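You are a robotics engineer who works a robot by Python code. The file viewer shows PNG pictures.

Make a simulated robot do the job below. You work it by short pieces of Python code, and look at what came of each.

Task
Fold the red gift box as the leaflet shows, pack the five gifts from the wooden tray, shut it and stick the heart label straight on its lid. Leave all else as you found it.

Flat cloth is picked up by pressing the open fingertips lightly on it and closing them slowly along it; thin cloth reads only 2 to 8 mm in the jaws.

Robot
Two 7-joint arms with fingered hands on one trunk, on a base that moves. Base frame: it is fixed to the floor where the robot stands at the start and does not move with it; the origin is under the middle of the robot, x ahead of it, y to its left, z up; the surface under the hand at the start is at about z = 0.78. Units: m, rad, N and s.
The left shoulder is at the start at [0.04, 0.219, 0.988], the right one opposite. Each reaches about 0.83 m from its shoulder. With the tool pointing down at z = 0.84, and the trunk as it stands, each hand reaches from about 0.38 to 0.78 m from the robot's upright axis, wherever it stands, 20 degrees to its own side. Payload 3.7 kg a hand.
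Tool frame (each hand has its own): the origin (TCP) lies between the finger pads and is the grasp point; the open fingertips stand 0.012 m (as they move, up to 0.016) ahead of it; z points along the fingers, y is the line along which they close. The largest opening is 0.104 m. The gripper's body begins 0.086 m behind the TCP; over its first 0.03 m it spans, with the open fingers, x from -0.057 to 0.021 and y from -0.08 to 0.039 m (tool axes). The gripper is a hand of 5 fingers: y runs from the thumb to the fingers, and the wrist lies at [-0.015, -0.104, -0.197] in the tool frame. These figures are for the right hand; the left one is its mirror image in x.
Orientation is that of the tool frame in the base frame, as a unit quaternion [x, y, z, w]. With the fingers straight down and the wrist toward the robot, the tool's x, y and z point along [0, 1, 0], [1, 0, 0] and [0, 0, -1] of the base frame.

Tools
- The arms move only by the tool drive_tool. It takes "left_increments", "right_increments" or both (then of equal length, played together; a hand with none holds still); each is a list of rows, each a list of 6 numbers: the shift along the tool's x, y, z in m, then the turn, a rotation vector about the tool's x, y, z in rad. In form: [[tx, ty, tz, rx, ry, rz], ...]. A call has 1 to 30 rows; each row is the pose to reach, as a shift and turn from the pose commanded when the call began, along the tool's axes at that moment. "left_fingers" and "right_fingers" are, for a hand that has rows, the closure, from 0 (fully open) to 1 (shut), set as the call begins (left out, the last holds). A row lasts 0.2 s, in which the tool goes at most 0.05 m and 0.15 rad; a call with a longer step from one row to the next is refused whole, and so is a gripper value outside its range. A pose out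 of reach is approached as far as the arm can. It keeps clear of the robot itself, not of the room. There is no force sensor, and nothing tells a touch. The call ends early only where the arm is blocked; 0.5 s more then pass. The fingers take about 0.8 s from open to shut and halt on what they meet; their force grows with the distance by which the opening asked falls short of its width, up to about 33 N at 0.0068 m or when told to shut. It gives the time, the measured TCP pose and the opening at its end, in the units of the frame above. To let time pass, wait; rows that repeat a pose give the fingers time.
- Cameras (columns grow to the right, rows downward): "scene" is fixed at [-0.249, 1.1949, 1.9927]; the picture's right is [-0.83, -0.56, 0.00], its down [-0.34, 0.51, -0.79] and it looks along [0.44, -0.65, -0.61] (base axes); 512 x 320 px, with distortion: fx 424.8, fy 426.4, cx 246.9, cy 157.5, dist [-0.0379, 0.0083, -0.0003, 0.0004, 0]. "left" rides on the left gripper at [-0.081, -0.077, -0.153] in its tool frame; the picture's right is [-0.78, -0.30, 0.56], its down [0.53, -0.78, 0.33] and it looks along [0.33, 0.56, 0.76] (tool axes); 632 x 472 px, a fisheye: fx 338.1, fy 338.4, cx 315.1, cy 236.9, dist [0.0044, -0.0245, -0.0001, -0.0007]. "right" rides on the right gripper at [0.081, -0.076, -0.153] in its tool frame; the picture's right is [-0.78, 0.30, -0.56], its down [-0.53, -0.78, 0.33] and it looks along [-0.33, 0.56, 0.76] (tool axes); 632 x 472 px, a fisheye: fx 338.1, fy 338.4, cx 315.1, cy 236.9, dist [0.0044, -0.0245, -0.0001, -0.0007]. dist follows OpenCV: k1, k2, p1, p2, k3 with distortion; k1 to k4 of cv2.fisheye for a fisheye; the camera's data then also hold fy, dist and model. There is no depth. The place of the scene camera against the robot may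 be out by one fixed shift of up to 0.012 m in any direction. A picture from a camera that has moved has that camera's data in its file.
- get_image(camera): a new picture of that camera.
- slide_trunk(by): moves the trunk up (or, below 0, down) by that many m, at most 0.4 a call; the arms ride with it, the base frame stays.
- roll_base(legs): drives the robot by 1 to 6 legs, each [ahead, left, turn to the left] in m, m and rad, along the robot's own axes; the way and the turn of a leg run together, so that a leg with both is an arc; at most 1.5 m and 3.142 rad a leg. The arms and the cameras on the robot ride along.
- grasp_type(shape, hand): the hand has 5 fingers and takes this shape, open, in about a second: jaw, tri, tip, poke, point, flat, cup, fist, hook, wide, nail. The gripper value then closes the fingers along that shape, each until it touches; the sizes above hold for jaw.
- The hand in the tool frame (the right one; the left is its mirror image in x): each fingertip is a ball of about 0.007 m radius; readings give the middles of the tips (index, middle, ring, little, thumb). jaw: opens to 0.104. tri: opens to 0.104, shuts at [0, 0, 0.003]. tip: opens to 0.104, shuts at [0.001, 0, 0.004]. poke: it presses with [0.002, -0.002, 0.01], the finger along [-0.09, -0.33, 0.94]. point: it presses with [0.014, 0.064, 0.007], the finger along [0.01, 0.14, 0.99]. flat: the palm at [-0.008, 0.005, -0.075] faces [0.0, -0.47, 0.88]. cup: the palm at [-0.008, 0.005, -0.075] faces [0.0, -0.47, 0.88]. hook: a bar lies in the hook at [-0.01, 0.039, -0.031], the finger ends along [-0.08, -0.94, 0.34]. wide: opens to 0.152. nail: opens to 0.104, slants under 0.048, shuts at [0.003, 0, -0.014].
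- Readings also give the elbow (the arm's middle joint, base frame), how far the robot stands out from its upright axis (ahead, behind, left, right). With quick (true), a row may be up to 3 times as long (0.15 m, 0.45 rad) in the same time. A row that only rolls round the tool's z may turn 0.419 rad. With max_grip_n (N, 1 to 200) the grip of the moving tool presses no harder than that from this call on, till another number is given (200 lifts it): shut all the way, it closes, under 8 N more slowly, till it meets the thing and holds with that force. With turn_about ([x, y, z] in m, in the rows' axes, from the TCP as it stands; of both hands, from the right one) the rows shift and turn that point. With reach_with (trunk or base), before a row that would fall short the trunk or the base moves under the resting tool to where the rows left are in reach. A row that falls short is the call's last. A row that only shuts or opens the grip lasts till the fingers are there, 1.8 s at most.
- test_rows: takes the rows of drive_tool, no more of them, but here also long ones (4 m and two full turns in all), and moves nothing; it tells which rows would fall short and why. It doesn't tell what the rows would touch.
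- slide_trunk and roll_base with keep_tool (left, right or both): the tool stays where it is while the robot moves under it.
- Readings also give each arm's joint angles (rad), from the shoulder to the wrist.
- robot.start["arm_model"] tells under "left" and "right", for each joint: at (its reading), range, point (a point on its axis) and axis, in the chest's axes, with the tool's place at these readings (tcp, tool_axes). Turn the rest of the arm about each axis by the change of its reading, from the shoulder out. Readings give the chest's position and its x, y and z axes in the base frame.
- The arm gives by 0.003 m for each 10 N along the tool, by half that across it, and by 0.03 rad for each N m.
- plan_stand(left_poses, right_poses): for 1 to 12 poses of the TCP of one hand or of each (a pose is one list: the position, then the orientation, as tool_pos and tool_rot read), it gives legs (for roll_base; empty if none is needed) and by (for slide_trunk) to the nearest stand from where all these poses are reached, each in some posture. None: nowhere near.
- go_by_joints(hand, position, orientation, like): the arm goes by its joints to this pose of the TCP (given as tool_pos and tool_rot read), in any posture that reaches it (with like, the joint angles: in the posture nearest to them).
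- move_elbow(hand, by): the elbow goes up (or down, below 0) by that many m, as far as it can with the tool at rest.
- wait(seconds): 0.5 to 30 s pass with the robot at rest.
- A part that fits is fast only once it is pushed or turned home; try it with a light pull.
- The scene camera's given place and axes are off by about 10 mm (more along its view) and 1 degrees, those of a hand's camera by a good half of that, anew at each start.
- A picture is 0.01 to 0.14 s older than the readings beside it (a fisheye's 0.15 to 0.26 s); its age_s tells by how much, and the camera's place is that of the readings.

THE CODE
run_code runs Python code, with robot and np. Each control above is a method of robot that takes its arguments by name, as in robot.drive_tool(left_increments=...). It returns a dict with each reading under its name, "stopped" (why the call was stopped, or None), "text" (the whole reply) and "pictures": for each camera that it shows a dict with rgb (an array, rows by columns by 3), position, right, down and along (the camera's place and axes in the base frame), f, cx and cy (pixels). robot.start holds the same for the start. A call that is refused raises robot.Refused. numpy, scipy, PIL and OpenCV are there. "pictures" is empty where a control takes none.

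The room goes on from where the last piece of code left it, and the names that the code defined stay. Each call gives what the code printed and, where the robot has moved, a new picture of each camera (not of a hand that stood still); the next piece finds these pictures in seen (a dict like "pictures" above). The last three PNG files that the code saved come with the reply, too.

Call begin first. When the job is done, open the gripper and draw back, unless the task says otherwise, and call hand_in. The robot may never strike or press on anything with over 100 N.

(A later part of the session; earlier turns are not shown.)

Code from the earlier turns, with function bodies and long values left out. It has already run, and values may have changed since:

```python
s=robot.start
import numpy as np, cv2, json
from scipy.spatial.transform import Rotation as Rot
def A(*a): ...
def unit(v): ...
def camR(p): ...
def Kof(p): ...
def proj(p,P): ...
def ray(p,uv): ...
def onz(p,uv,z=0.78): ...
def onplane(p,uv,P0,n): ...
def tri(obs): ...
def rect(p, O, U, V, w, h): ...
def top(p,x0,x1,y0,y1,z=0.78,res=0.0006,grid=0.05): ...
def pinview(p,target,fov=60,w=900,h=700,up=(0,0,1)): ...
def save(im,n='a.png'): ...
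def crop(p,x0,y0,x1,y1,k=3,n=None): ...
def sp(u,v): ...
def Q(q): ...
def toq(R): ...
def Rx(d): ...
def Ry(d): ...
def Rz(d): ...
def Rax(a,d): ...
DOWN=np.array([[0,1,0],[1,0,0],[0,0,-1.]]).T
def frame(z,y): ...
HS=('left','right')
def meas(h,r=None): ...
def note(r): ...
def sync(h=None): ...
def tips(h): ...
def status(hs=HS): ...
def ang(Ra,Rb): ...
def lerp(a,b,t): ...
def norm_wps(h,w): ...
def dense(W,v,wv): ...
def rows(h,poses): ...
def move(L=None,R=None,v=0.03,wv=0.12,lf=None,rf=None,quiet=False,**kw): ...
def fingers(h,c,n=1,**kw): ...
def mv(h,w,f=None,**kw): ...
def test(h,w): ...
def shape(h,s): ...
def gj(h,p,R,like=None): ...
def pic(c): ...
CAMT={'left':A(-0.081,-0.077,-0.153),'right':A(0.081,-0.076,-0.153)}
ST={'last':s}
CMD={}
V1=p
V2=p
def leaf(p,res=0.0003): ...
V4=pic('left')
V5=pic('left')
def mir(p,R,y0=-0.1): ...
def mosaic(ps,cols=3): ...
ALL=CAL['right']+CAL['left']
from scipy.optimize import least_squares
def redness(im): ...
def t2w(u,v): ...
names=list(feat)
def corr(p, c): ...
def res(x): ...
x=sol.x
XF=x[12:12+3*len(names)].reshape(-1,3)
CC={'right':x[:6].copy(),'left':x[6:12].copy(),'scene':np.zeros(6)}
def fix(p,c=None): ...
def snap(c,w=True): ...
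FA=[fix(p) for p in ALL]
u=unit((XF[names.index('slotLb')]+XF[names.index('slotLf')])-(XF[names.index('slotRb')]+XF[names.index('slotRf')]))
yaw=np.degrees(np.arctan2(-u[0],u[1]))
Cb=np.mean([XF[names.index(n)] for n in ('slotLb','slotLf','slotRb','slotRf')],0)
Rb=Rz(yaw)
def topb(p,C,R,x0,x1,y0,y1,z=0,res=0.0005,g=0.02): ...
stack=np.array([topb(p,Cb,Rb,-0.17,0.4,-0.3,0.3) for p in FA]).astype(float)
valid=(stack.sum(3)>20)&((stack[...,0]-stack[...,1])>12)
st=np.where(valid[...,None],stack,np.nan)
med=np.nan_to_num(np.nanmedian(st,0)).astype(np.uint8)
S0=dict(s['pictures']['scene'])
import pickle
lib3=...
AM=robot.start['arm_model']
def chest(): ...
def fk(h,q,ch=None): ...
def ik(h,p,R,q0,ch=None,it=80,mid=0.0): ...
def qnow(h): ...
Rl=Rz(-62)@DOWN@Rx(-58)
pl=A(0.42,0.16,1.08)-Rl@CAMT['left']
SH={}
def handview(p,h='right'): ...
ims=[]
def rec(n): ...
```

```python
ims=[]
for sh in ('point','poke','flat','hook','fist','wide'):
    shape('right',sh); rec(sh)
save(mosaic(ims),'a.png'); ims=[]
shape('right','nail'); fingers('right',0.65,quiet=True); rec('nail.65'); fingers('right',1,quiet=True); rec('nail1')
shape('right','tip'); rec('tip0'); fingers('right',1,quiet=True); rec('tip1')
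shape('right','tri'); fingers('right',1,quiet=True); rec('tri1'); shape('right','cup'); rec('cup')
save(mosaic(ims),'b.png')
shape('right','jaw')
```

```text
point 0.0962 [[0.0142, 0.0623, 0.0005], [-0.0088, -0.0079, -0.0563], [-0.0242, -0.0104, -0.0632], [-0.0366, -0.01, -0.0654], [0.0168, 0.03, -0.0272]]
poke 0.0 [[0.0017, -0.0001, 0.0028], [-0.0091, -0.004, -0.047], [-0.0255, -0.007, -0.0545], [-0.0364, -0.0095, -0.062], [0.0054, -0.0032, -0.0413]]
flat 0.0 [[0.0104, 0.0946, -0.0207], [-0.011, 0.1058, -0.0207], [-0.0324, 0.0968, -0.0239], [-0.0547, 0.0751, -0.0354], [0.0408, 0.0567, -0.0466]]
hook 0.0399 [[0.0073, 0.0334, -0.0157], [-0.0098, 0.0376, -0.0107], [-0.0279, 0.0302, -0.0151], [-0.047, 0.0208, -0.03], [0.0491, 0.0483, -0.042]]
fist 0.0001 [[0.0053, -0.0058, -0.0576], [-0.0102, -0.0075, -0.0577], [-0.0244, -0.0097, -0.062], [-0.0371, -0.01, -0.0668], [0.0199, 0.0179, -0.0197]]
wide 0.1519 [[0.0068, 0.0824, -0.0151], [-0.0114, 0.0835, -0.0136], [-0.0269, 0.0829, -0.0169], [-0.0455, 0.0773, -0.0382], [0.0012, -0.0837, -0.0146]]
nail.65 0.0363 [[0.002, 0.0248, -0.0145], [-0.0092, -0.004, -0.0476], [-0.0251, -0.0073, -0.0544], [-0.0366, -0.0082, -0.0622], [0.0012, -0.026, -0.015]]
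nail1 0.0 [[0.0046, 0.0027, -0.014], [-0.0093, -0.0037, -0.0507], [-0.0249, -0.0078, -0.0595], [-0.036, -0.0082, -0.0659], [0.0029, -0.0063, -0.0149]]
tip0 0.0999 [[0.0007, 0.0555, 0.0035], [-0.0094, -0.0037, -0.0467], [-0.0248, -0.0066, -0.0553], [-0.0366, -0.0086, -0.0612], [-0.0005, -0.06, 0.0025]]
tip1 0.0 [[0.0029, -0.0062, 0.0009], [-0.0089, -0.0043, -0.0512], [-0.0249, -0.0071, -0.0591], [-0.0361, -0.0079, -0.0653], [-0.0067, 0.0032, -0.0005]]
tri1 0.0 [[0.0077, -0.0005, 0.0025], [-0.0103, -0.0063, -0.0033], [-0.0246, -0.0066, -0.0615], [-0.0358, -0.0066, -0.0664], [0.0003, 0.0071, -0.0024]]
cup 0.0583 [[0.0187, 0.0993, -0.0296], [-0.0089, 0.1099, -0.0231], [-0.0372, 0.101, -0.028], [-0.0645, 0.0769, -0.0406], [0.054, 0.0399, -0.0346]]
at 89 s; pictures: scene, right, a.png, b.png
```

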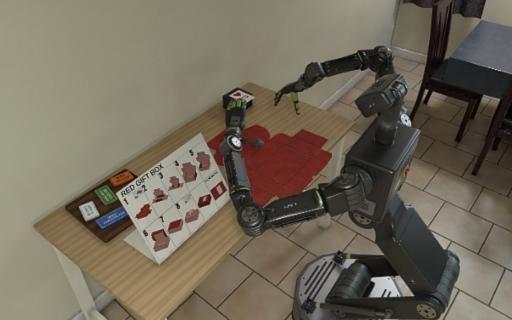

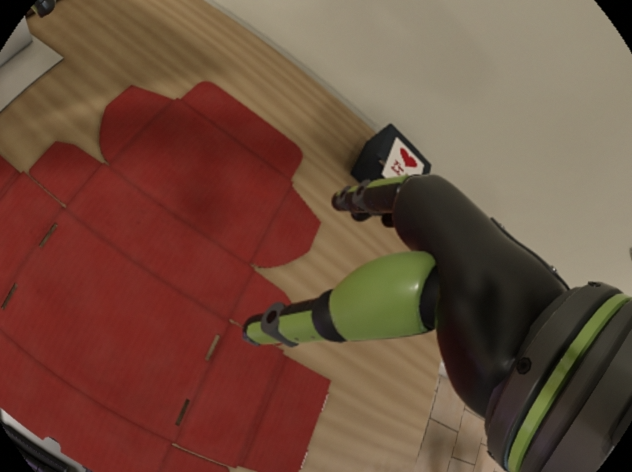

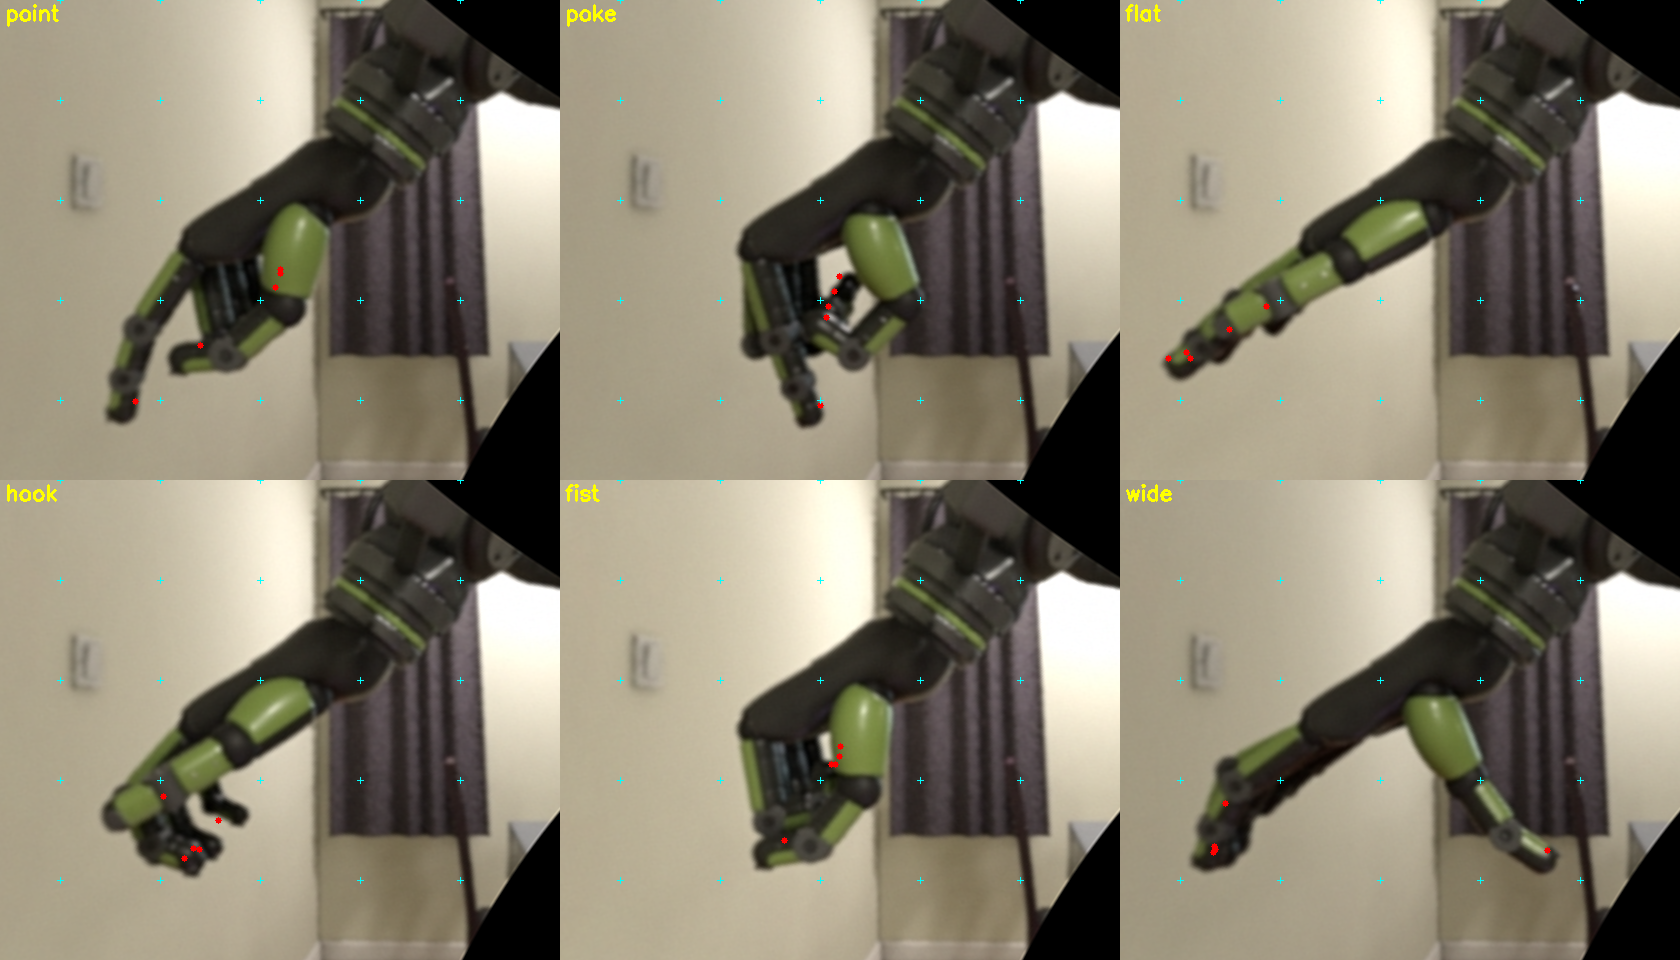

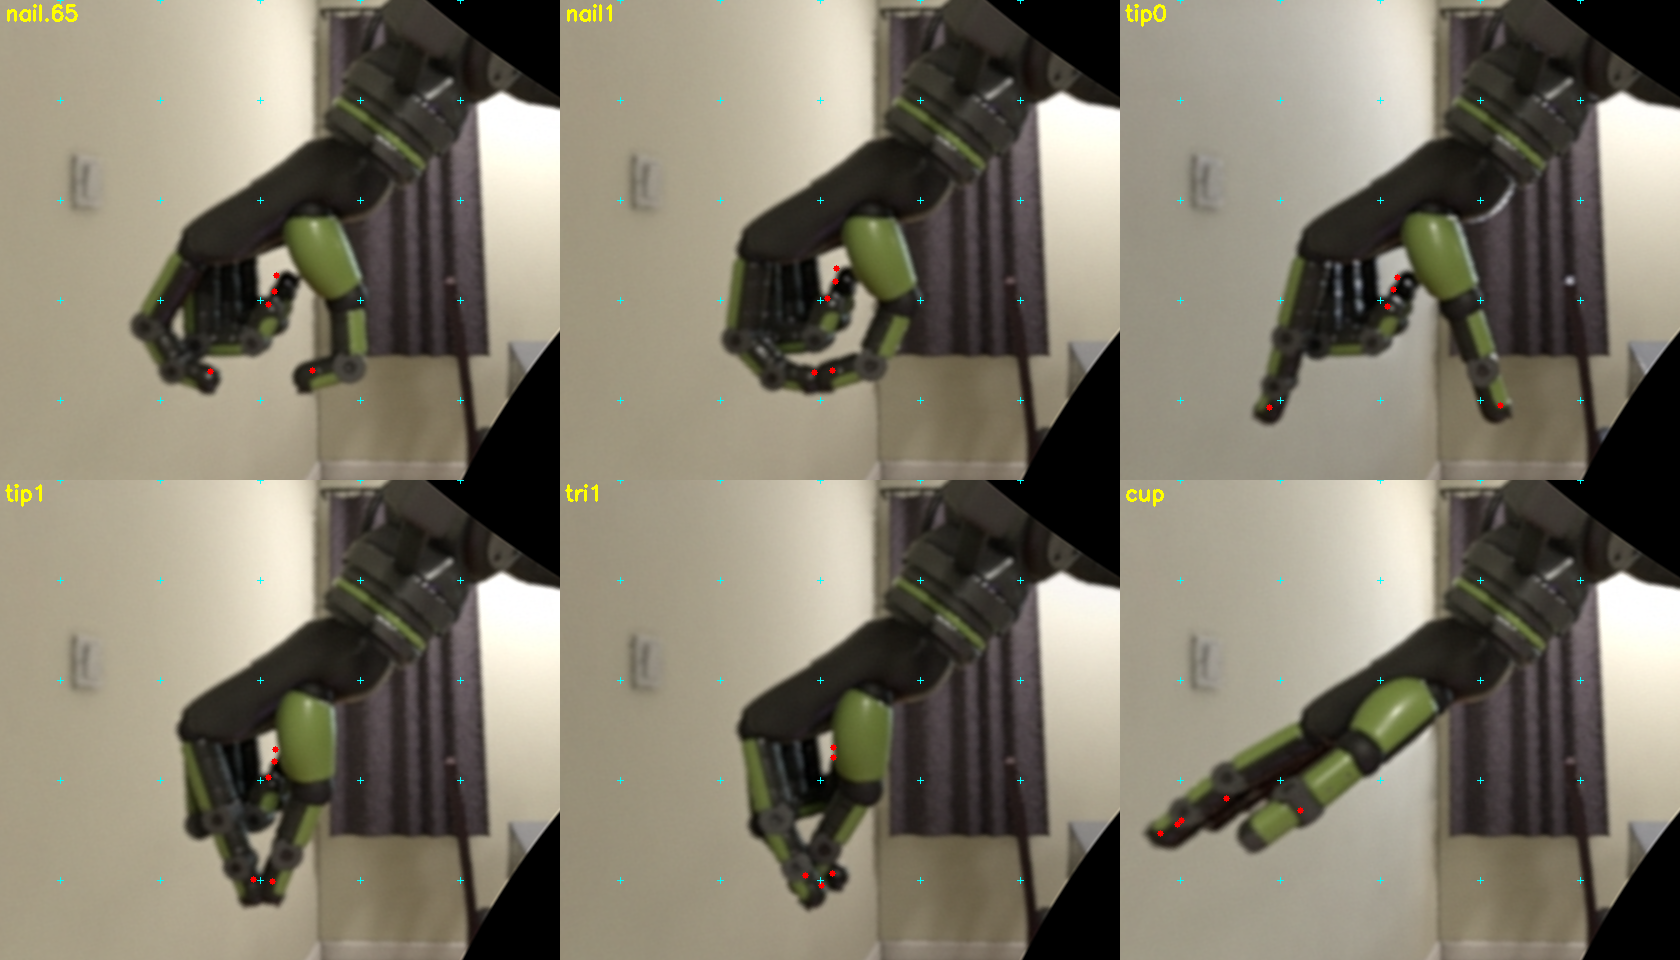

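```python
lib4=r'''
def mY(P): return [(x,-y) for x,y in P]
PAN={'base':(None,None,None,[(-.0785,-.121),(-.0785,.121),(.0785,.121),(.0785,-.121)]),
'F':('base',(-.0785,0),(-1,0),[(-.0785,-.1175),(-.156,-.1175),(-.156,.1175),(-.0785,.1175)]),
'B':('base',(.0785,0),(1,0),[(.0785,-.1175),(.1565,-.1175),(.1565,.1175),(.0785,.1175)]),
'lid':('B',(.1565,0),(1,0),[(.1565,-.1095),(.3095,-.1095),(.3095,.1095),(.1565,.1095)]),
'flap':('lid',(.3095,0),(1,0),[(.3095,-.1045),(.368,-.1045),(.378,-.1),(.3815,-.09),(.3815,.09),(.378,.1),(.368,.1045),(.3095,.1045)])}
for sg,n in ((1,'L'),(-1,'R')):
    f=(lambda P:P) if sg>0 else mY
    PAN['tF'+n]=('F',(0,sg*.1175),(0,sg),f([(-.083,.1175),(-.083,.1925),(-.138,.1925),(-.150,.168),(-.154,.1175)]))
    PAN['tB'+n]=('B',(0,sg*.1175),(0,sg),f([(.083,.1175),(.083,.1925),(.138,.1925),(.150,.168),(.154,.1175)]))
    PAN['S'+n]=('base',(0,sg*.121),(0,sg),f([(-.080,.121),(-.080,.198),(.080,.198),(.080,.121)]))
    PAN['T'+n]=('S'+n,(0,sg*.198),(0,sg),f([(-.076,.198),(-.076,.2065),(.076,.2065),(.076,.198)]))
    PAN['I'+n]=('T'+n,(0,sg*.2065),(0,sg),f([(-.076,.2065),(-.073,.280),(.073,.280),(.076,.2065)]))
    PAN['e'+n]=('lid',(0,sg*.1095),(0,sg),f([(.159,.1095),(.166,.13),(.19,.156),(.225,.178),(.279,.178),(.302,.1095)]))
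def ptf(n,B):
    par,hp,d,_=PAN[n]
    if par is None:
        R=Rz(B['yaw'])@Ry(B.get('pitch',0))@Rx(B.get('roll',0)); return R,A(B['x'],B['y'],B['z'])
    Rp,tp=ptf(par,B); hp=A(hp[0],hp[1],0); Rh=Rax(np.cross([d[0],d[1],0],[0,0,1.]),B.get(n,0))
    return Rp@Rh,tp+Rp@(hp-Rh@hp)
def bp(n,X,Y,Z=0,B=None):
    R,t=ptf(n,B or BX); return t+R@A(X,Y,Z)
def poly(n,B=None): return np.array([bp(n,x,y,0,B) for x,y in PAN[n][3]])
def overlay(p,B=None,k=2,names=None,col=(0,255,255),im=None):
    if im is None: im=cv2.resize(p['rgb'],None,fx=k,fy=k,interpolation=cv2.INTER_CUBIC)
    for n in names or PAN:
        P=poly(n,B); P=np.vstack([P,P[:1]])
        for a,b in zip(P[:-1],P[1:]):
            m=max(2,int(np.linalg.norm(a-b)/0.005))
            for u,v in proj(p,np.linspace(a,b,m)):
                if abs(u)<2000 and abs(v)<2000: cv2.circle(im,(int(round((u+.5)*k-.5)),int(round((v+.5)*k-.5))),1,col,-1)
    return im
def fitbox(obs,keys,B=None,prior=None):
    # obs: (pic,panel,X,Y,(u,v))
    B=dict(B or BX); sc=A([0.001 if k in 'xyz' else 1 for k in keys]); x0=A([B.get(k,0) for k in keys])
    def rs(x):
        b=dict(B); b.update(zip(keys,x0+x*sc))
        return np.r_[np.concatenate([proj(p,bp(n,X,Y,0,b))[0]-A(uv) for p,n,X,Y,uv in obs]),x*0.01]
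    so=least_squares(rs,np.zeros(len(keys))); B.update(zip(keys,map(float,x0+so.x*sc)))
    print({k:round(B[k],4 if k in 'xyz' else 1) for k in keys},'res',np.round(so.fun[:2*len(obs)].reshape(-1,2),1).tolist())
    return B
def seenfix(c):
    p=dict(seen[c]); p['cam']=c; return fix(p)
'''
open('lib4.py','w').write(lib4); exec(lib4)
BX=dict(x=Cb[0],y=Cb[1],z=0.778,yaw=yaw)
print(ST['last']['right_fingertips'])
move(L=[([0.42,0.15,1.05],Rz(-30)@DOWN)],R=[([0.42,-0.40,1.02],Rz(20)@DOWN)],v=0.04)
r=note(robot.roll_base(legs=[[-0.17,0,0]])); sync(); print(r['text'])
pl=snap('left'); pr=snap('right'); ps=snap('scene')
save(overlay(pl),'a.png'); save(overlay(pr),'b.png'); save(overlay(ps,k=4)[200:1200,100:1500],'c.png')
```

```text
[[0.0068, 0.0604, 0.0014], [-0.0106, 0.0651, 0.004], [-0.0288, 0.0636, -0.0013], [-0.0482, 0.0601, -0.0219], [0.0043, -0.0557, 0.0024]]
left pos [0.4208 0.1507 1.0477] err mm [ 0.8  0.7 -2.3] ang [0.2 0.1 0. ] w 0.1037 q [ 2.54  0.9  -2.12  2.08  1.84 -0.99  0.6 ] el [0.16 0.46 1.24]
right pos [ 0.4186 -0.4008  1.0202] err mm [-1.4 -0.8  0.2] ang [ 0.4 -0.3  0.1] w 0.1041 q [-0.64  1.64  1.09  1.87  1.74 -1.33  0.04] el [ 0.07 -0.53  1.1 ]
t: 94.7
left_tool_pos: [0.2492, 0.1507, 1.0486]
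left_tool_rot: [0.866, 0.5, 0.0, -0.002]
left_grip_width: 0.1038
left_shape: jaw
left_fingertips: [[-0.0059, 0.057, 0.0035], [0.0117, 0.0582, 0.0048], [0.0287, 0.0597, -0.0003], [0.0426, 0.0573, -0.019], [0.0003, -0.0594, 0.0017]]
left_joint angles: [2.543, 0.897, -2.115, 2.079, 1.845, -0.99, 0.593]
left_elbow: [-0.001, 0.4549, 1.2411]
right_tool_pos: [0.2487, -0.4002, 1.0217]
right_tool_rot: [0.573, 0.82, 0.004, 0.001]
right_grip_width: 0.1041
right_shape: jaw
right_fingertips: [[0.0071, 0.0588, 0.0028], [-0.0108, 0.0594, 0.0044], [-0.0268, 0.06, 0.0001], [-0.0438, 0.0597, -0.021], [-0.0002, -0.0591, 0.0022]]
right_joint angles: [-0.639, 1.635, 1.087, 1.871, 1.742, -1.328, 0.04]
right_elbow: [-0.0995, -0.533, 1.0977]
trunk travel left (down, up): [-0.31, 0.161]
robot x, y, heading: [-0.1723, -0.0007, 0.001]
stands out: [0.501, 0.395, 0.529, 0.597]
chest position: [-0.1717, -0.0012, 1.0729]
chest axes: [[1.0, 0.0, 0.0005], [0.0, 1.0, 0.0009], [-0.0005, -0.0009, 1.0]]
at 96 s; pictures: scene, right, left, a.png, b.png, c.png
```

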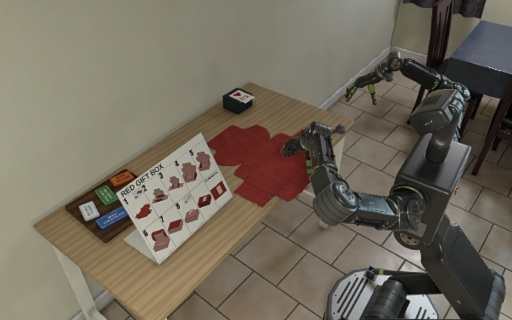

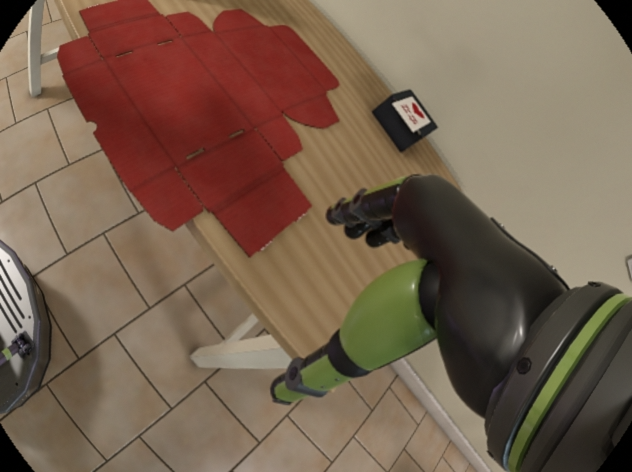

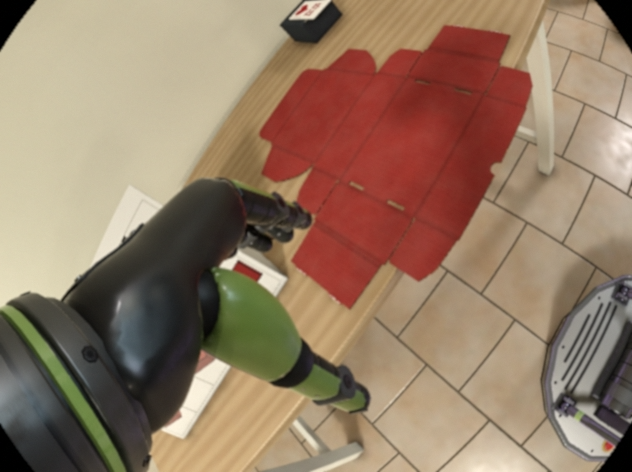

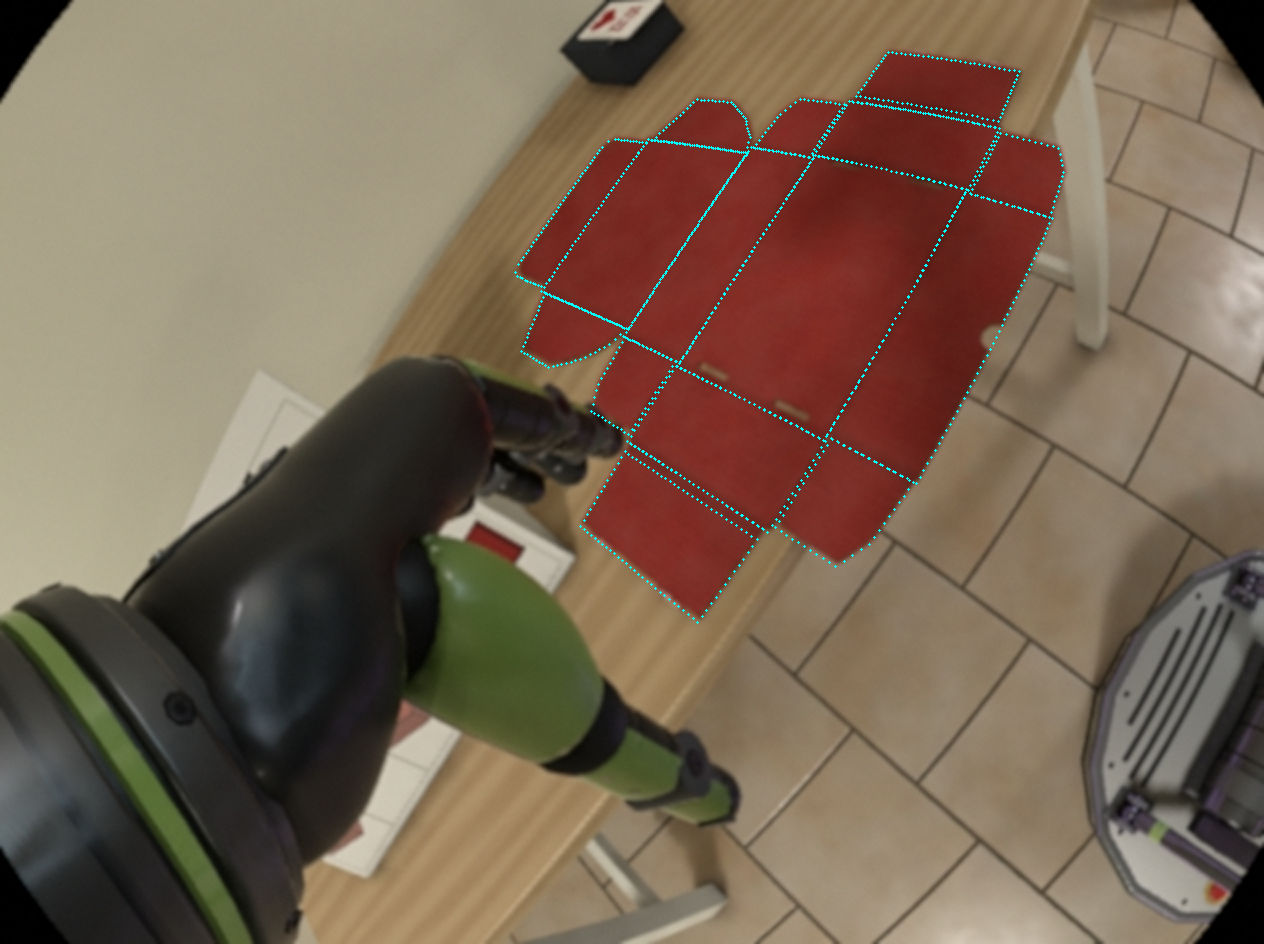

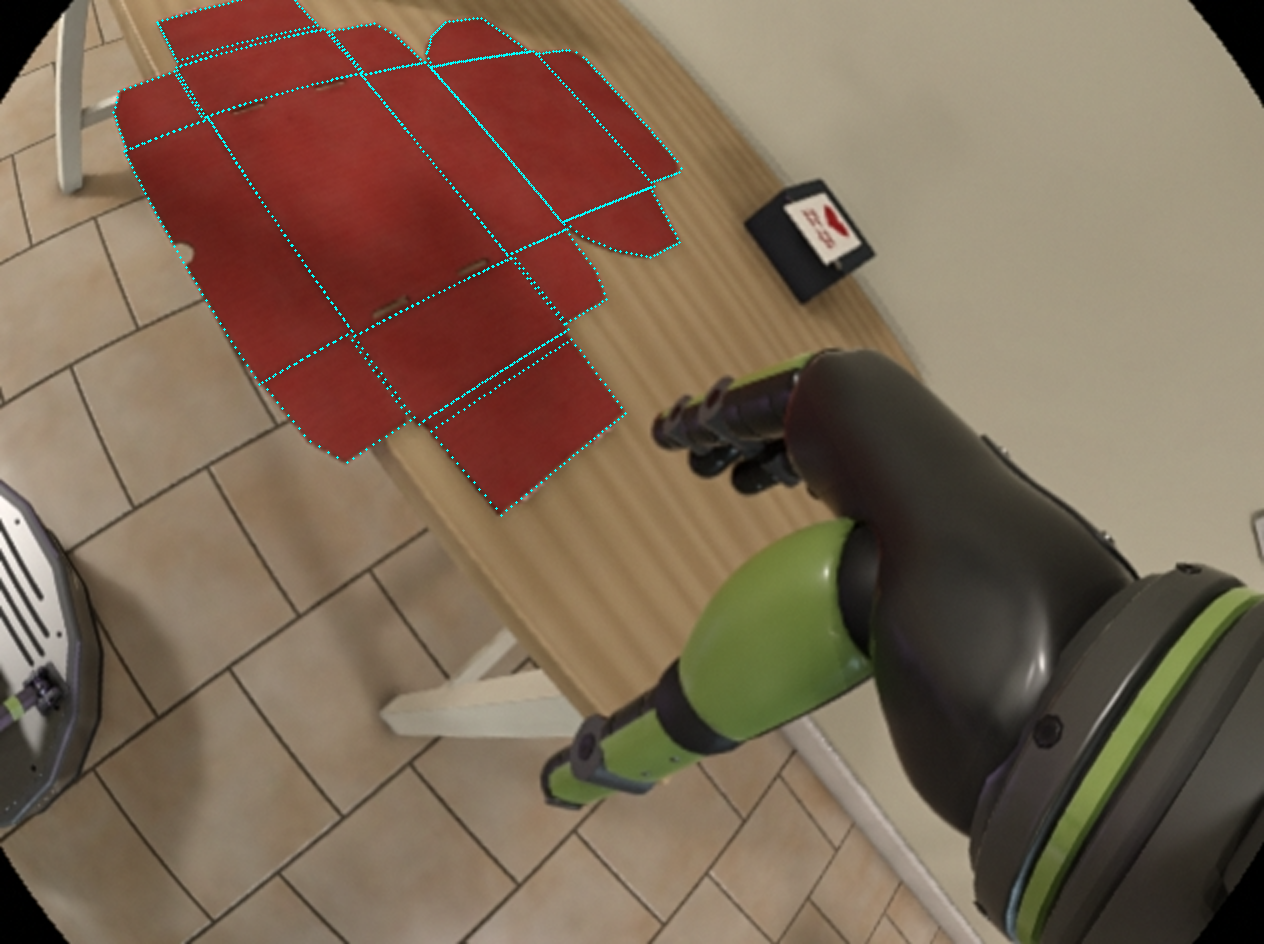

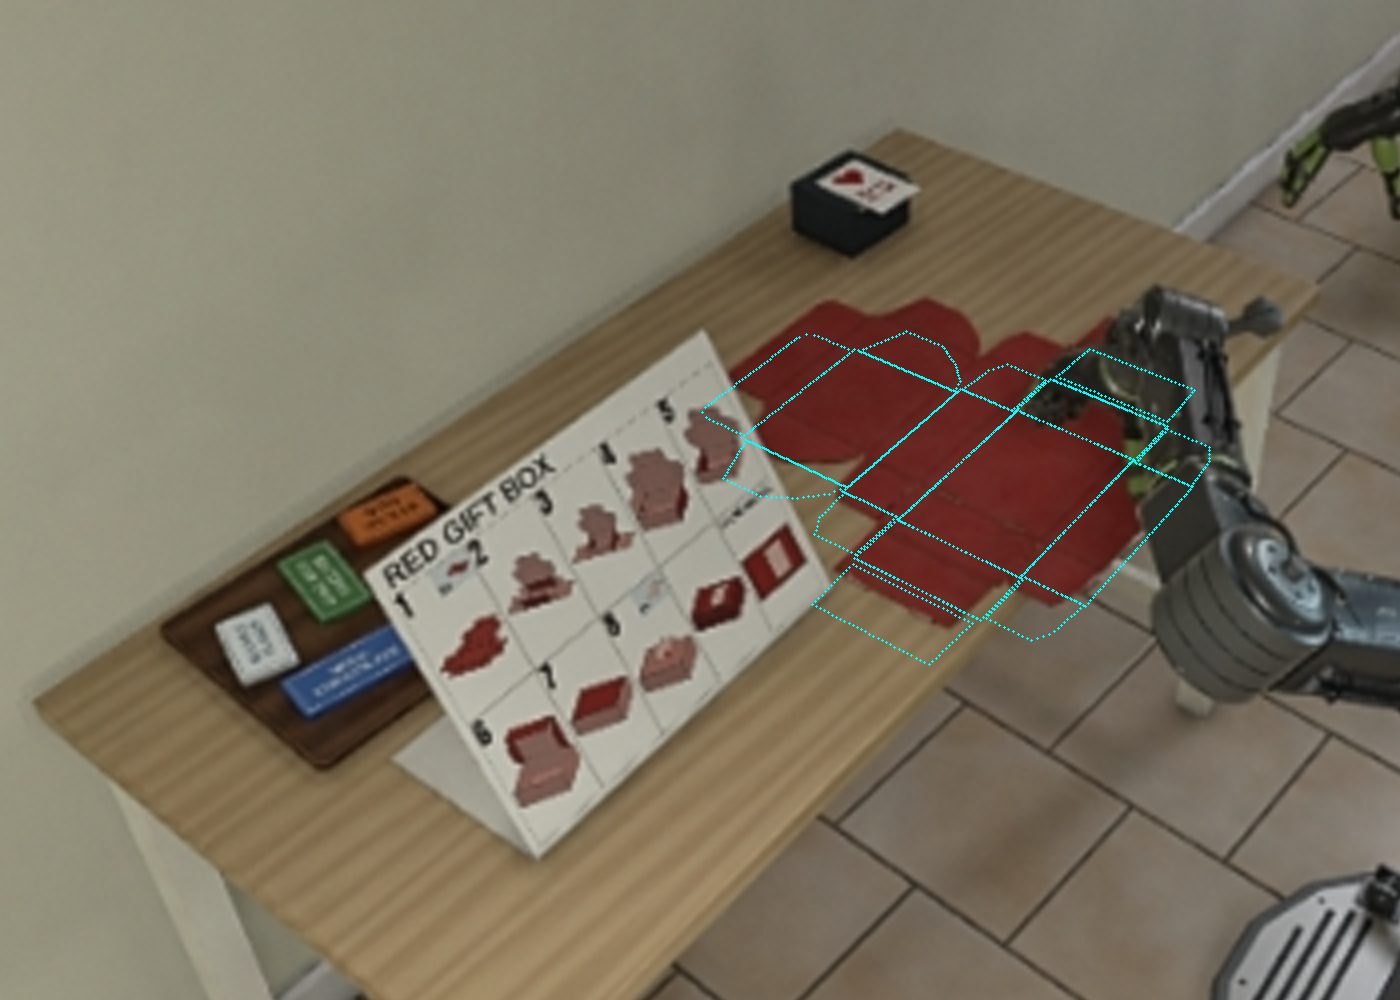

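```python
F1,F2,F4,F5=[fix(v,'left') for v in (V1,V2,V4,V5)]
LBL=onz(F1,[303,321],0.777)[0]; LBR=onz(F1,[556,171],0.777)[0]; LTL=tri([(F1,[148,173]),(F2,[168,80])]); LTR=tri([(F4,[433,20]),(FA[6],[409,90]),(pl,[129.5,185.5])])
print(LBL,LBR,LTL,LTR)
def cs(u,v): return [(100+u+.5)/4-.5,(200+v+.5)/4-.5]
g=lambda n: XF[names.index(n)]
pts=[(g('earRf'),cs(925,297)),(g('innLb'),cs(836,567)),(g('innLf'),cs(950,625)),(g('tabBR'),cs(1027,331)),(g('tabFL'),cs(1052,606)),(LBL,cs(537,857)),(LTR[0],cs(702,330)),(LTL[0],cs(363,571)),(LBR,cs(830,587))]
so=least_squares(lambda c: np.r_[np.concatenate([proj(corr(S0,c),P)[0]-A(uv) for P,uv in pts]),c[:3]/0.02],np.zeros(6),x_scale=0.01); print(so.x,so.fun.round(1))
CC['scene']=so.x; ps=snap('scene',False)
print('table',onz(ps,[cs(34,702),cs(899,128),cs(1320,290),cs(800,800)],0.776))
LEAF=np.array([LBL,LBR,LTR[0],LTL[0]])
fingers('left',1.0,quiet=True)
RH=Rz(-55)@DOWN
ph=bp('base',0.02,0.02,0)
print(test('left',[(ph+A(0,0,0.1),RH),(ph+A(0,0,0.02),RH)]))
move(L=[(ph+A(0,0,0.12),RH),(ph+A(0,0,0.03),RH)],v=0.035); print(tips('left'))
```

```text
[0.5273 0.6281 0.777 ] [0.5111 0.2134 0.777 ] (array([0.6787, 0.6258, 1.0395]), [0.0004, 0.0004]) (array([0.6605, 0.2073, 1.0395]), [0.0002, 0.0005, 0.0003])
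[-0.007  -0.0014 -0.0125 -0.021  -0.0083 -0.0029] [ 0.3  0.1 -0.4 -0.  -0.1  0.5  0.  -0.2 -0.1 -0.8  0.2  0.1  0.3 -0.1 -0.4 -0.2  0.2  0.7 -0.4 -0.1 -0.6]
table [[ 1.0563  0.7736  0.776 ]
 [ 0.9923 -0.618   0.776 ]
 [ 0.3149 -0.5757  0.776 ]
 [ 0.376   0.4465  0.776 ]]
every row is in reach
left fingertips at the last pose, as now bent (base frame): [[0.464, -0.077, 0.795], [0.478, -0.066, 0.796], [0.492, -0.058, 0.799], [0.506, -0.051, 0.811], [0.465, -0.067, 0.797]]
left pos [ 0.4668 -0.0711  0.8092] err mm [0.8 0.1 1.2] ang [-0.1  0.1  0.3] w 0.0 q [ 1.55  0.   -1.84  0.74  1.97 -0.75 -0.35] el [0.19 0.2  1.06]
[[ 0.4603 -0.0749  0.8061]
 [ 0.475  -0.0674  0.8067]
 [ 0.4908 -0.0577  0.809 ]
 [ 0.504  -0.051   0.8212]
 [ 0.4699 -0.0766  0.8102]]
at 104 s; pictures: scene, left
```

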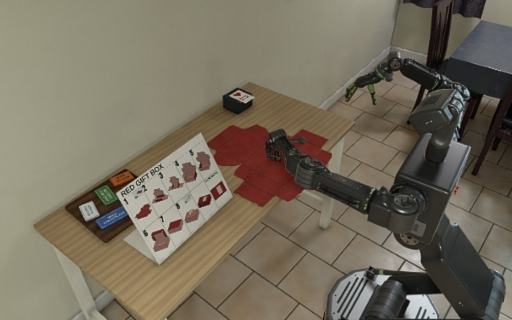

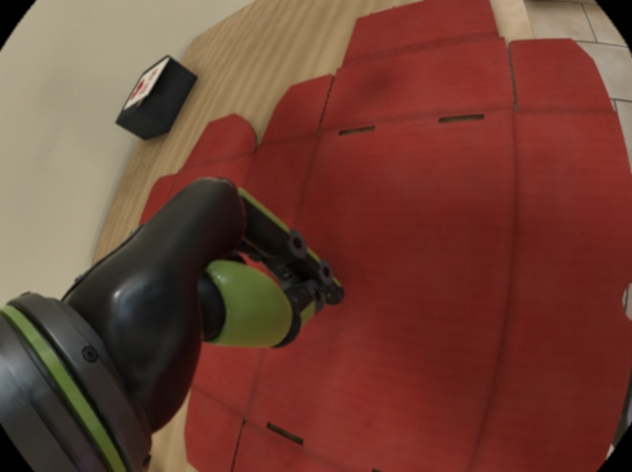

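```python
move(L=[([ph[0],ph[1],0.796],None)],v=0.01)
for z in (0.793,0.791,0.789,0.787,0.785):
    move(L=[([ph[0],ph[1],z],None)],v=0.005,quiet=True); p,R=meas('left')
    print(z,np.round((p-CMD['left'][0])*1000,1),np.round(np.degrees(Rot.from_matrix(R@RH.T).as_rotvec()),2),tips('left')[:,2],A(ST['last']['left_fingertips'])[:2].ravel())
```

```text
left pos [ 0.4675 -0.0716  0.7958] err mm [ 1.5 -0.4 -0.2] ang [-0.1  0.1  0.1] w 0.0 q [ 1.52 -0.01 -1.83  0.72  1.96 -0.74 -0.36] el [0.19 0.2  1.05]
0.793 [1.1 0.2 0.9] [-0.18 -0.18  0.17] [0.7908 0.7914 0.7938 0.8061 0.7949] [-0.0075 -0.0007  0.0031  0.0088  0.0017  0.0025]
0.791 [1.3 0.1 2.8] [-0.25  0.04  0.02] [0.7907 0.7913 0.7936 0.8058 0.7948] [-0.0075 -0.0007  0.0031  0.0088  0.0017  0.0025]
0.789 [1.3 0.  4.7] [-0.18 -0.18  0.17] [0.7906 0.7912 0.7936 0.8059 0.7947] [-0.0075 -0.0007  0.0031  0.0088  0.0017  0.0025]
0.787 [ 1.6 -0.5  6.7] [-0.33 -0.1   0.17] [0.791  0.7912 0.7936 0.8058 0.7947] [-0.0068 -0.0001  0.0027  0.0088  0.0017  0.0025]
0.785 [ 1.6 -0.5  8.7] [-0.44 -0.14  0.17] [0.791  0.7912 0.7936 0.8057 0.7947] [-0.0068 -0.0001  0.0027  0.0088  0.0017  0.0025]
at 107 s; pictures: scene, left
```

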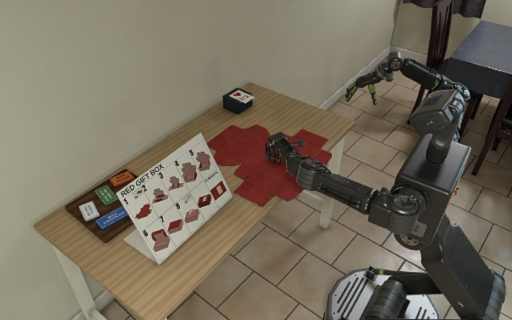

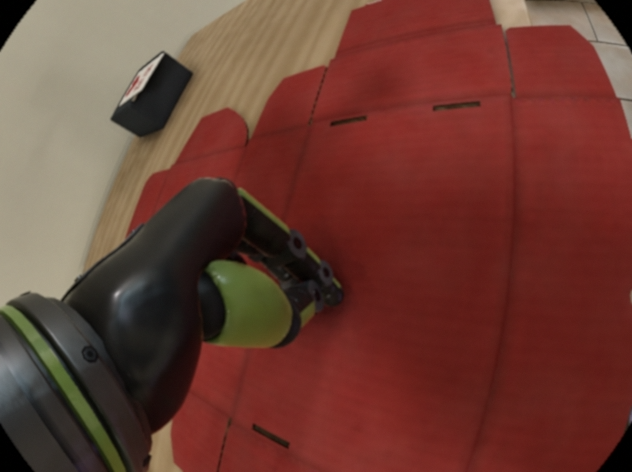

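```python
move(L=[([ph[0],ph[1],0.7905],None)],v=0.005)
BX['z']=0.779
shape('right','flat')
def Rflat(psi,phi): return Rz(psi)@Ry(phi-28)@DOWN
TIPF={'right':A(-0.011,0.1058,-0.0207)+0.003*A(0,.88,.47),'left':A(0.011,0.1058,-0.0207)+0.003*A(0,.88,.47)}
def at(P,R,off): return (A(P)-R@A(off),R)
def fpose(th,phi,r=0.055,Y=-0.03,psi=15,gap=0.010):
    b=dict(BX,F=th); return at(bp('F',-0.0785-r,Y,-gap,b),Rflat(psi,phi),TIPF['right'])
w0=fpose(0,0,r=0.12,gap=0.025); w1=fpose(0,0,gap=0.025)
pre=(w0[0]+A(0,-0.05,0.1),w0[1])
print(w0[0],test('right',[pre,w0,w1,fpose(45,5),fpose(90,15),fpose(130,25)]))
```

```text
left pos [ 0.4675 -0.0714  0.7939] err mm [ 1.5 -0.2  3.4] ang [-0.4  0.   0.3] w 0.0 q [ 1.53 -0.02 -1.88  0.7   2.03 -0.72 -0.39] el [0.18 0.19 1.05]
[ 0.1594 -0.1262  0.6861] right hand would fall short: row 1, 2, 3, 4 (row 1: joint 4 at its end (1 is at the shoulder); short by 0.16 m and 0.227 rad; another posture of the arm reaches the last pose; with reach_with the robot looks for a place from which the rows are in reach)
right fingertips at the last pose, as now bent (base frame): [[0.372, -0.102, 0.825], [0.389, -0.121, 0.821], [0.384, -0.144, 0.823], [0.371, -0.17, 0.838], [0.324, -0.077, 0.849]]
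at 109 s; pictures: scene, right
```

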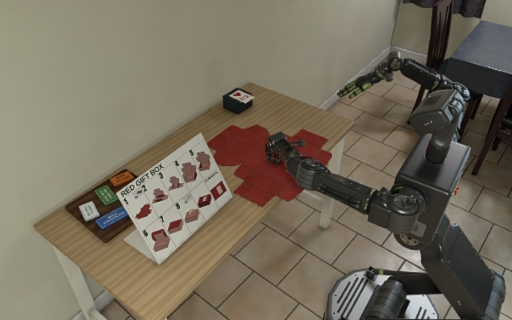

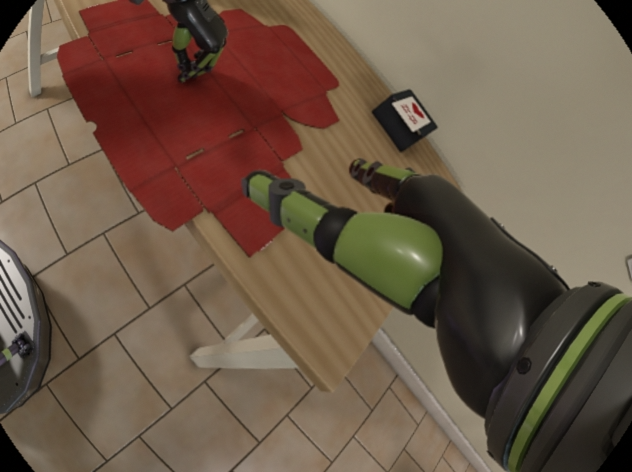

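```python
def track(h,ws,q0,ch=None,mid=0.05):
    q=A(q0); out=[]; worst=0
    for p,R in ws:
        q,e=ik(h,p,R,q,ch,mid=mid); out.append(q); worst=max(worst,e)
    return np.array(out),worst
SEED={'right':[0.8,1.0,-0.8,1.7,1.2,-0.6,0],'left':[0.8,1.0,-0.8,1.7,1.2,-0.6,0]}
for psi in (30,45,60):
    ws=[fpose(0,0,r=0.10,gap=0.025,psi=psi),fpose(0,0,gap=0.025,psi=psi),fpose(45,5,psi=psi),fpose(90,15,psi=psi),fpose(130,25,psi=psi)]
    for q0 in (qnow('right'),SEED['right'],[0,1,0,2,1.5,0,-1],[0,0.5,0,2,0,0,0]):
        qs,e=track('right',ws,q0); print(psi,round(e,4),qs[0].round(2),qs[-1].round(2),fk('right',qs[0])[2][3].round(2))
    pre=(ws[0][0]+A(0,-0.05,0.1),ws[0][1])
    print(test('right',[pre]+ws).split('\n')[0])
```

```text
30 0.0 [-0.31  0.85 -0.5   2.22 -0.12 -0.42  0.7 ] [ 0.78  0.9  -0.88  2.09  0.87 -1.18  0.47] [-0.18 -0.45  0.86]
30 0.0 [-0.3   0.85 -0.5   2.22 -0.12 -0.42  0.7 ] [ 0.79  0.9  -0.88  2.09  0.87 -1.18  0.47] [-0.18 -0.45  0.86]
30 0.0 [-0.49  0.3  -0.05  2.22  0.72 -0.63 -0.52] [ 0.5   0.64 -0.45  2.09  0.76 -1.44  0.22] [-0.25 -0.31  0.79]
30 0.0 [-0.41  0.67 -0.31  2.22  0.26 -0.43  0.19] [ 0.63  0.8  -0.67  2.09  0.83 -1.29  0.37] [-0.21 -0.41  0.83]
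every row is in reach
45 0.0 [-0.07  1.1  -0.67  2.08  0.66 -0.13  0.1 ] [ 0.86  0.98 -0.93  1.93  1.22 -1.03  0.02] [-0.12 -0.5   0.91]
45 0.0 [-0.05  1.11 -0.7   2.08  0.56 -0.12  0.21] [ 0.93  1.   -1.01  1.93  1.24 -0.98  0.03] [-0.12 -0.5   0.92]
45 0.0 [-0.33  0.75 -0.2   2.08  1.24 -0.49 -0.71] [ 0.64  0.83 -0.59  1.93  1.12 -1.23 -0.08] [-0.19 -0.43  0.84]
45 0.0 [-0.04  1.11 -0.71  2.08  0.53 -0.11  0.25] [ 0.95  1.01 -1.04  1.93  1.24 -0.97  0.04] [-0.12 -0.5   0.92]
every row is in reach
60 0.0 [ 0.09  1.09 -0.68  1.88  2.13 -0.42 -1.39] [ 0.84  0.89 -0.8   1.7   1.47 -1.15 -0.49] [-0.1  -0.5   0.92]
60 0.0 [-0.    1.03 -0.53  1.88  1.99 -0.5  -1.29] [ 0.81  0.87 -0.75  1.7   1.45 -1.18 -0.5 ] [-0.11 -0.49  0.9 ]
60 0.0 [ 0.93  1.23 -1.74  1.88  0.29  0.27  0.65] [ 2.01  0.84 -2.48  1.7  -0.63  0.41  2.2 ] [-0.03 -0.51  0.99]
60 0.0001 [ 0.75  1.23 -1.52  1.88 -0.    0.26  0.91] [ 1.85  0.94 -2.22  1.7  -0.97  0.52  2.44] [-0.04 -0.51  0.98]
every row is in reach
at 109 s; pictures: scene
```

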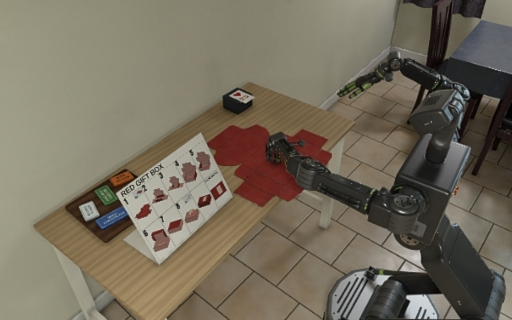

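```python
PS=35
w0=fpose(0,0,r=0.12,gap=0.025,psi=PS,Y=-0.02); pre=(w0[0]+A(0,-0.04,0.12),w0[1])
move(R=[pre,w0],v=0.035); print(tips('right'))
move(R=[fpose(0,0,gap=0.025,psi=PS,Y=-0.02,r=0.06)],v=0.02); print(tips('right'))
```

```text
right pos [ 0.1856 -0.2261  0.8443] err mm [ 16.6 -81.  158.2] ang [-2.3  4.8 -2.5] w 0.0002 q [-0.71  1.27  0.38  2.51  0.81 -0.55  0.42] el [-0.17 -0.53  1.  ]
[[ 0.2446 -0.1749  0.897 ]
 [ 0.2674 -0.1885  0.9035]
 [ 0.2712 -0.2111  0.9032]
 [ 0.2612 -0.2431  0.902 ]
 [ 0.1933 -0.1753  0.9105]]
right pos [ 0.2457 -0.2315  0.8387] err mm [ 16.7 -84.5 152.6] ang [-2.3  4.8 -2.5] w 0.0002 q [-0.02  1.37 -0.26  2.32  0.86 -0.51  0.45] el [-0.11 -0.53  1.01]
[[ 0.3047 -0.1803  0.8914]
 [ 0.3275 -0.1939  0.8979]
 [ 0.3313 -0.2165  0.8976]
 [ 0.3213 -0.2485  0.8964]
 [ 0.2534 -0.1807  0.9049]]
at 113 s; pictures: scene, right
```

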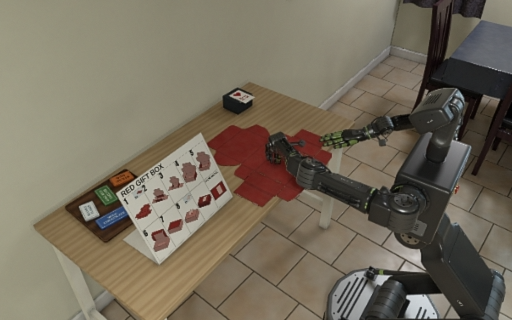

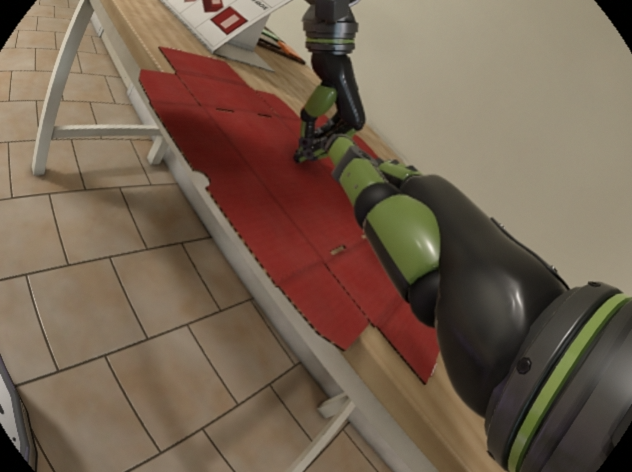

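```python
lib5=r'''
class Abort(Exception): pass
def move(L=None,R=None,v=0.03,wv=0.12,lf=None,rf=None,quiet=False,tol=0.02,pretest=True,**kw):
    W={h:norm_wps(h,w) for h,w in (('left',L),('right',R)) if w is not None}
    D=dense(W,v,wv); n=len(next(iter(D.values()))); i=0
    while i<n:
        m=min(30,n-i)
        for h in D:
            while any(ang(CMD[h][1],D[h][i+j][1])>2.8 for j in range(m)): m-=1
        a={h+'_increments':rows(h,D[h][i:i+m]) for h in D}
        if pretest and 'reach_with' not in kw:
            t=robot.test_rows(**a)['text']
            if 'fall short' in t: raise Abort('TEST (rows from %d of %d): '%(i,n)+t[:500])
        if i==0:
            if lf is not None: a['left_fingers']=float(lf)
            if rf is not None: a['right_fingers']=float(rf)
        r=note(robot.drive_tool(**a,**kw))
        for h in D: CMD[h]=D[h][i+m-1]
        bad=r['stopped'] or 'short' in r['text'] or any(np.linalg.norm(meas(h)[0]-CMD[h][0])>tol for h in D)
        if bad:
            print([l for l in r['text'].split('\n') if not l.startswith(('left_','right_','chest','trunk','robot','stands'))]); status(list(D))
            for h in D: sync(h)
            raise Abort('move ended early: %s'%r['stopped'])
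        i+=m
    if not quiet: status(list(D))
    return True
'''
open('lib5.py','w').write(lib5); exec(lib5)
print(ST['last']['text'][:200]); sync('right')
r=note(robot.move_elbow(hand='right',by=-0.1)); status(['right']); sync('right')
PS=40
w0=fpose(0,0,r=0.105,gap=0.025,psi=PS,Y=-0.03); pre=(w0[0]+A(0,-0.07,0.10),w0[1]); pre2=(w0[0]+A(0,-0.04,0.0),w0[1])
print(test('right',[pre,pre2,w0]))
```

```text
t: 112.8
left_tool_pos: [0.4678, -0.072, 0.794]
left_tool_rot: [0.953, 0.303, 0.0, 0.002]
left_grip_width: 0.0
left_shape: jaw
left_fingertips: [[-0.0082, 0.0001, 0.0026], [0.0088, 0.0017, 0.0025], [0
right pos [ 0.2473 -0.232   0.8387] err mm [ 1.6 -0.5  0. ] ang [-0.1 -0.1 -0.1] w 0.0002 q [-0.12  1.01  0.03  2.32  1.02 -0.82  0.09] el [-0.13 -0.49  0.91]
every row is in reach
right fingertips at the last pose, as now bent (base frame): [[0.234, -0.105, 0.747], [0.258, -0.115, 0.754], [0.265, -0.137, 0.754], [0.259, -0.17, 0.75], [0.182, -0.112, 0.755]]
at 116 s; pictures: scene
```

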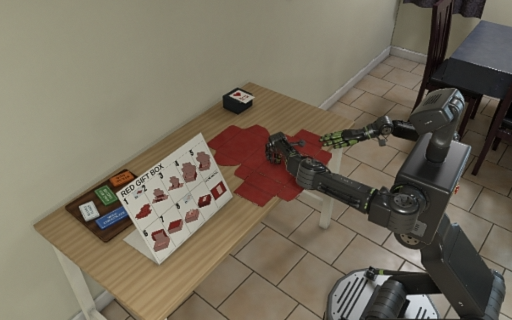

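```python
move(R=[pre,pre2,w0],v=0.03); print(tips('right'))
move(R=[fpose(0,0,gap=0.022,psi=PS,Y=-0.03,r=0.062)],v=0.02); print(tips('right'))
```

```text
right pos [ 0.1883 -0.1611  0.6861] err mm [0.8 1.  0. ] ang [0.2 0.  0. ] w 0.0002 q [-0.39  0.71 -0.21  2.14  0.97 -0.44 -0.48] el [-0.21 -0.42  0.84]
[[ 0.2357 -0.1056  0.7457]
 [ 0.2595 -0.1165  0.7536]
 [ 0.2663 -0.1383  0.7526]
 [ 0.2608 -0.1713  0.7492]
 [ 0.184  -0.1133  0.7548]]
right pos [ 0.2296 -0.1612  0.6886] err mm [-0.9  2.3 -0.5] ang [0.4 0.2 0.2] w 0.0002 q [-0.23  0.68 -0.24  2.05  1.01 -0.5  -0.49] el [-0.17 -0.41  0.83]
[[ 0.277  -0.1058  0.7483]
 [ 0.3008 -0.1166  0.756 ]
 [ 0.3077 -0.1384  0.755 ]
 [ 0.3022 -0.1714  0.7515]
 [ 0.2253 -0.1137  0.7574]]
at 121 s; pictures: scene, right
```

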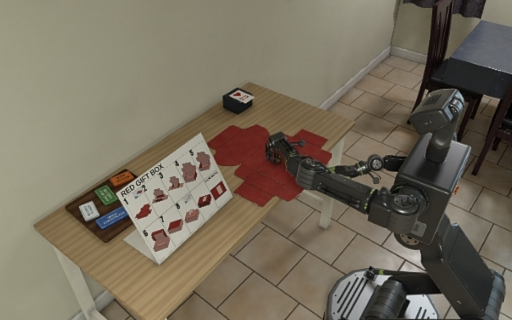

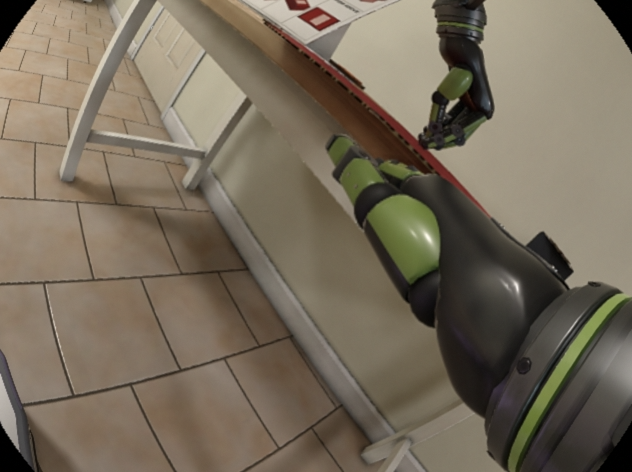

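```python
TIPR={'right':A(-0.0324,0.0968,-0.0239)+0.003*A(0,.88,.47),'left':A(0.0324,0.0968,-0.0239)+0.003*A(0,.88,.47)}
def fpose(th,phi=None,r=0.057,Y=-0.04,psi=40,gap=0.010):
    if phi is None: phi=th/130*25
    b=dict(BX,F=th); return at(bp('F',-0.0785-r,Y,-gap,b),Rflat(psi,phi),TIPR['right'])
move(R=[fpose(t) for t in range(0,46,9)],v=0.012); a1=snap('left'); a2=snap('right')
move(R=[fpose(t) for t in range(54,91,9)],v=0.012); b1=snap('left'); b2=snap('right')
NF=['base','F','tFL','tFR']
save(mosaic([overlay(a1,dict(BX,F=45),names=NF,k=1),overlay(a2,dict(BX,F=45),names=NF,k=1),overlay(b1,dict(BX,F=90),names=NF,k=1),overlay(b2,dict(BX,F=90),names=NF,k=1)],2))
```

```text
right pos [ 0.23   -0.1551  0.7574] err mm [-1.3  2.2 -0.7] ang [ 0.2 -0.1 -0.2] w 0.0002 q [-0.08  0.65 -0.18  2.26  0.81 -0.96 -0.15] el [-0.13 -0.41  0.82]
right pos [ 0.2614 -0.1617  0.7957] err mm [-1.8  1.4  0.2] ang [-0.   0.1  0.4] w 0.0002 q [ 0.25  0.65 -0.26  2.2   0.87 -1.29 -0.04] el [-0.05 -0.41  0.83]
at 129 s; pictures: scene, right, a.png
```

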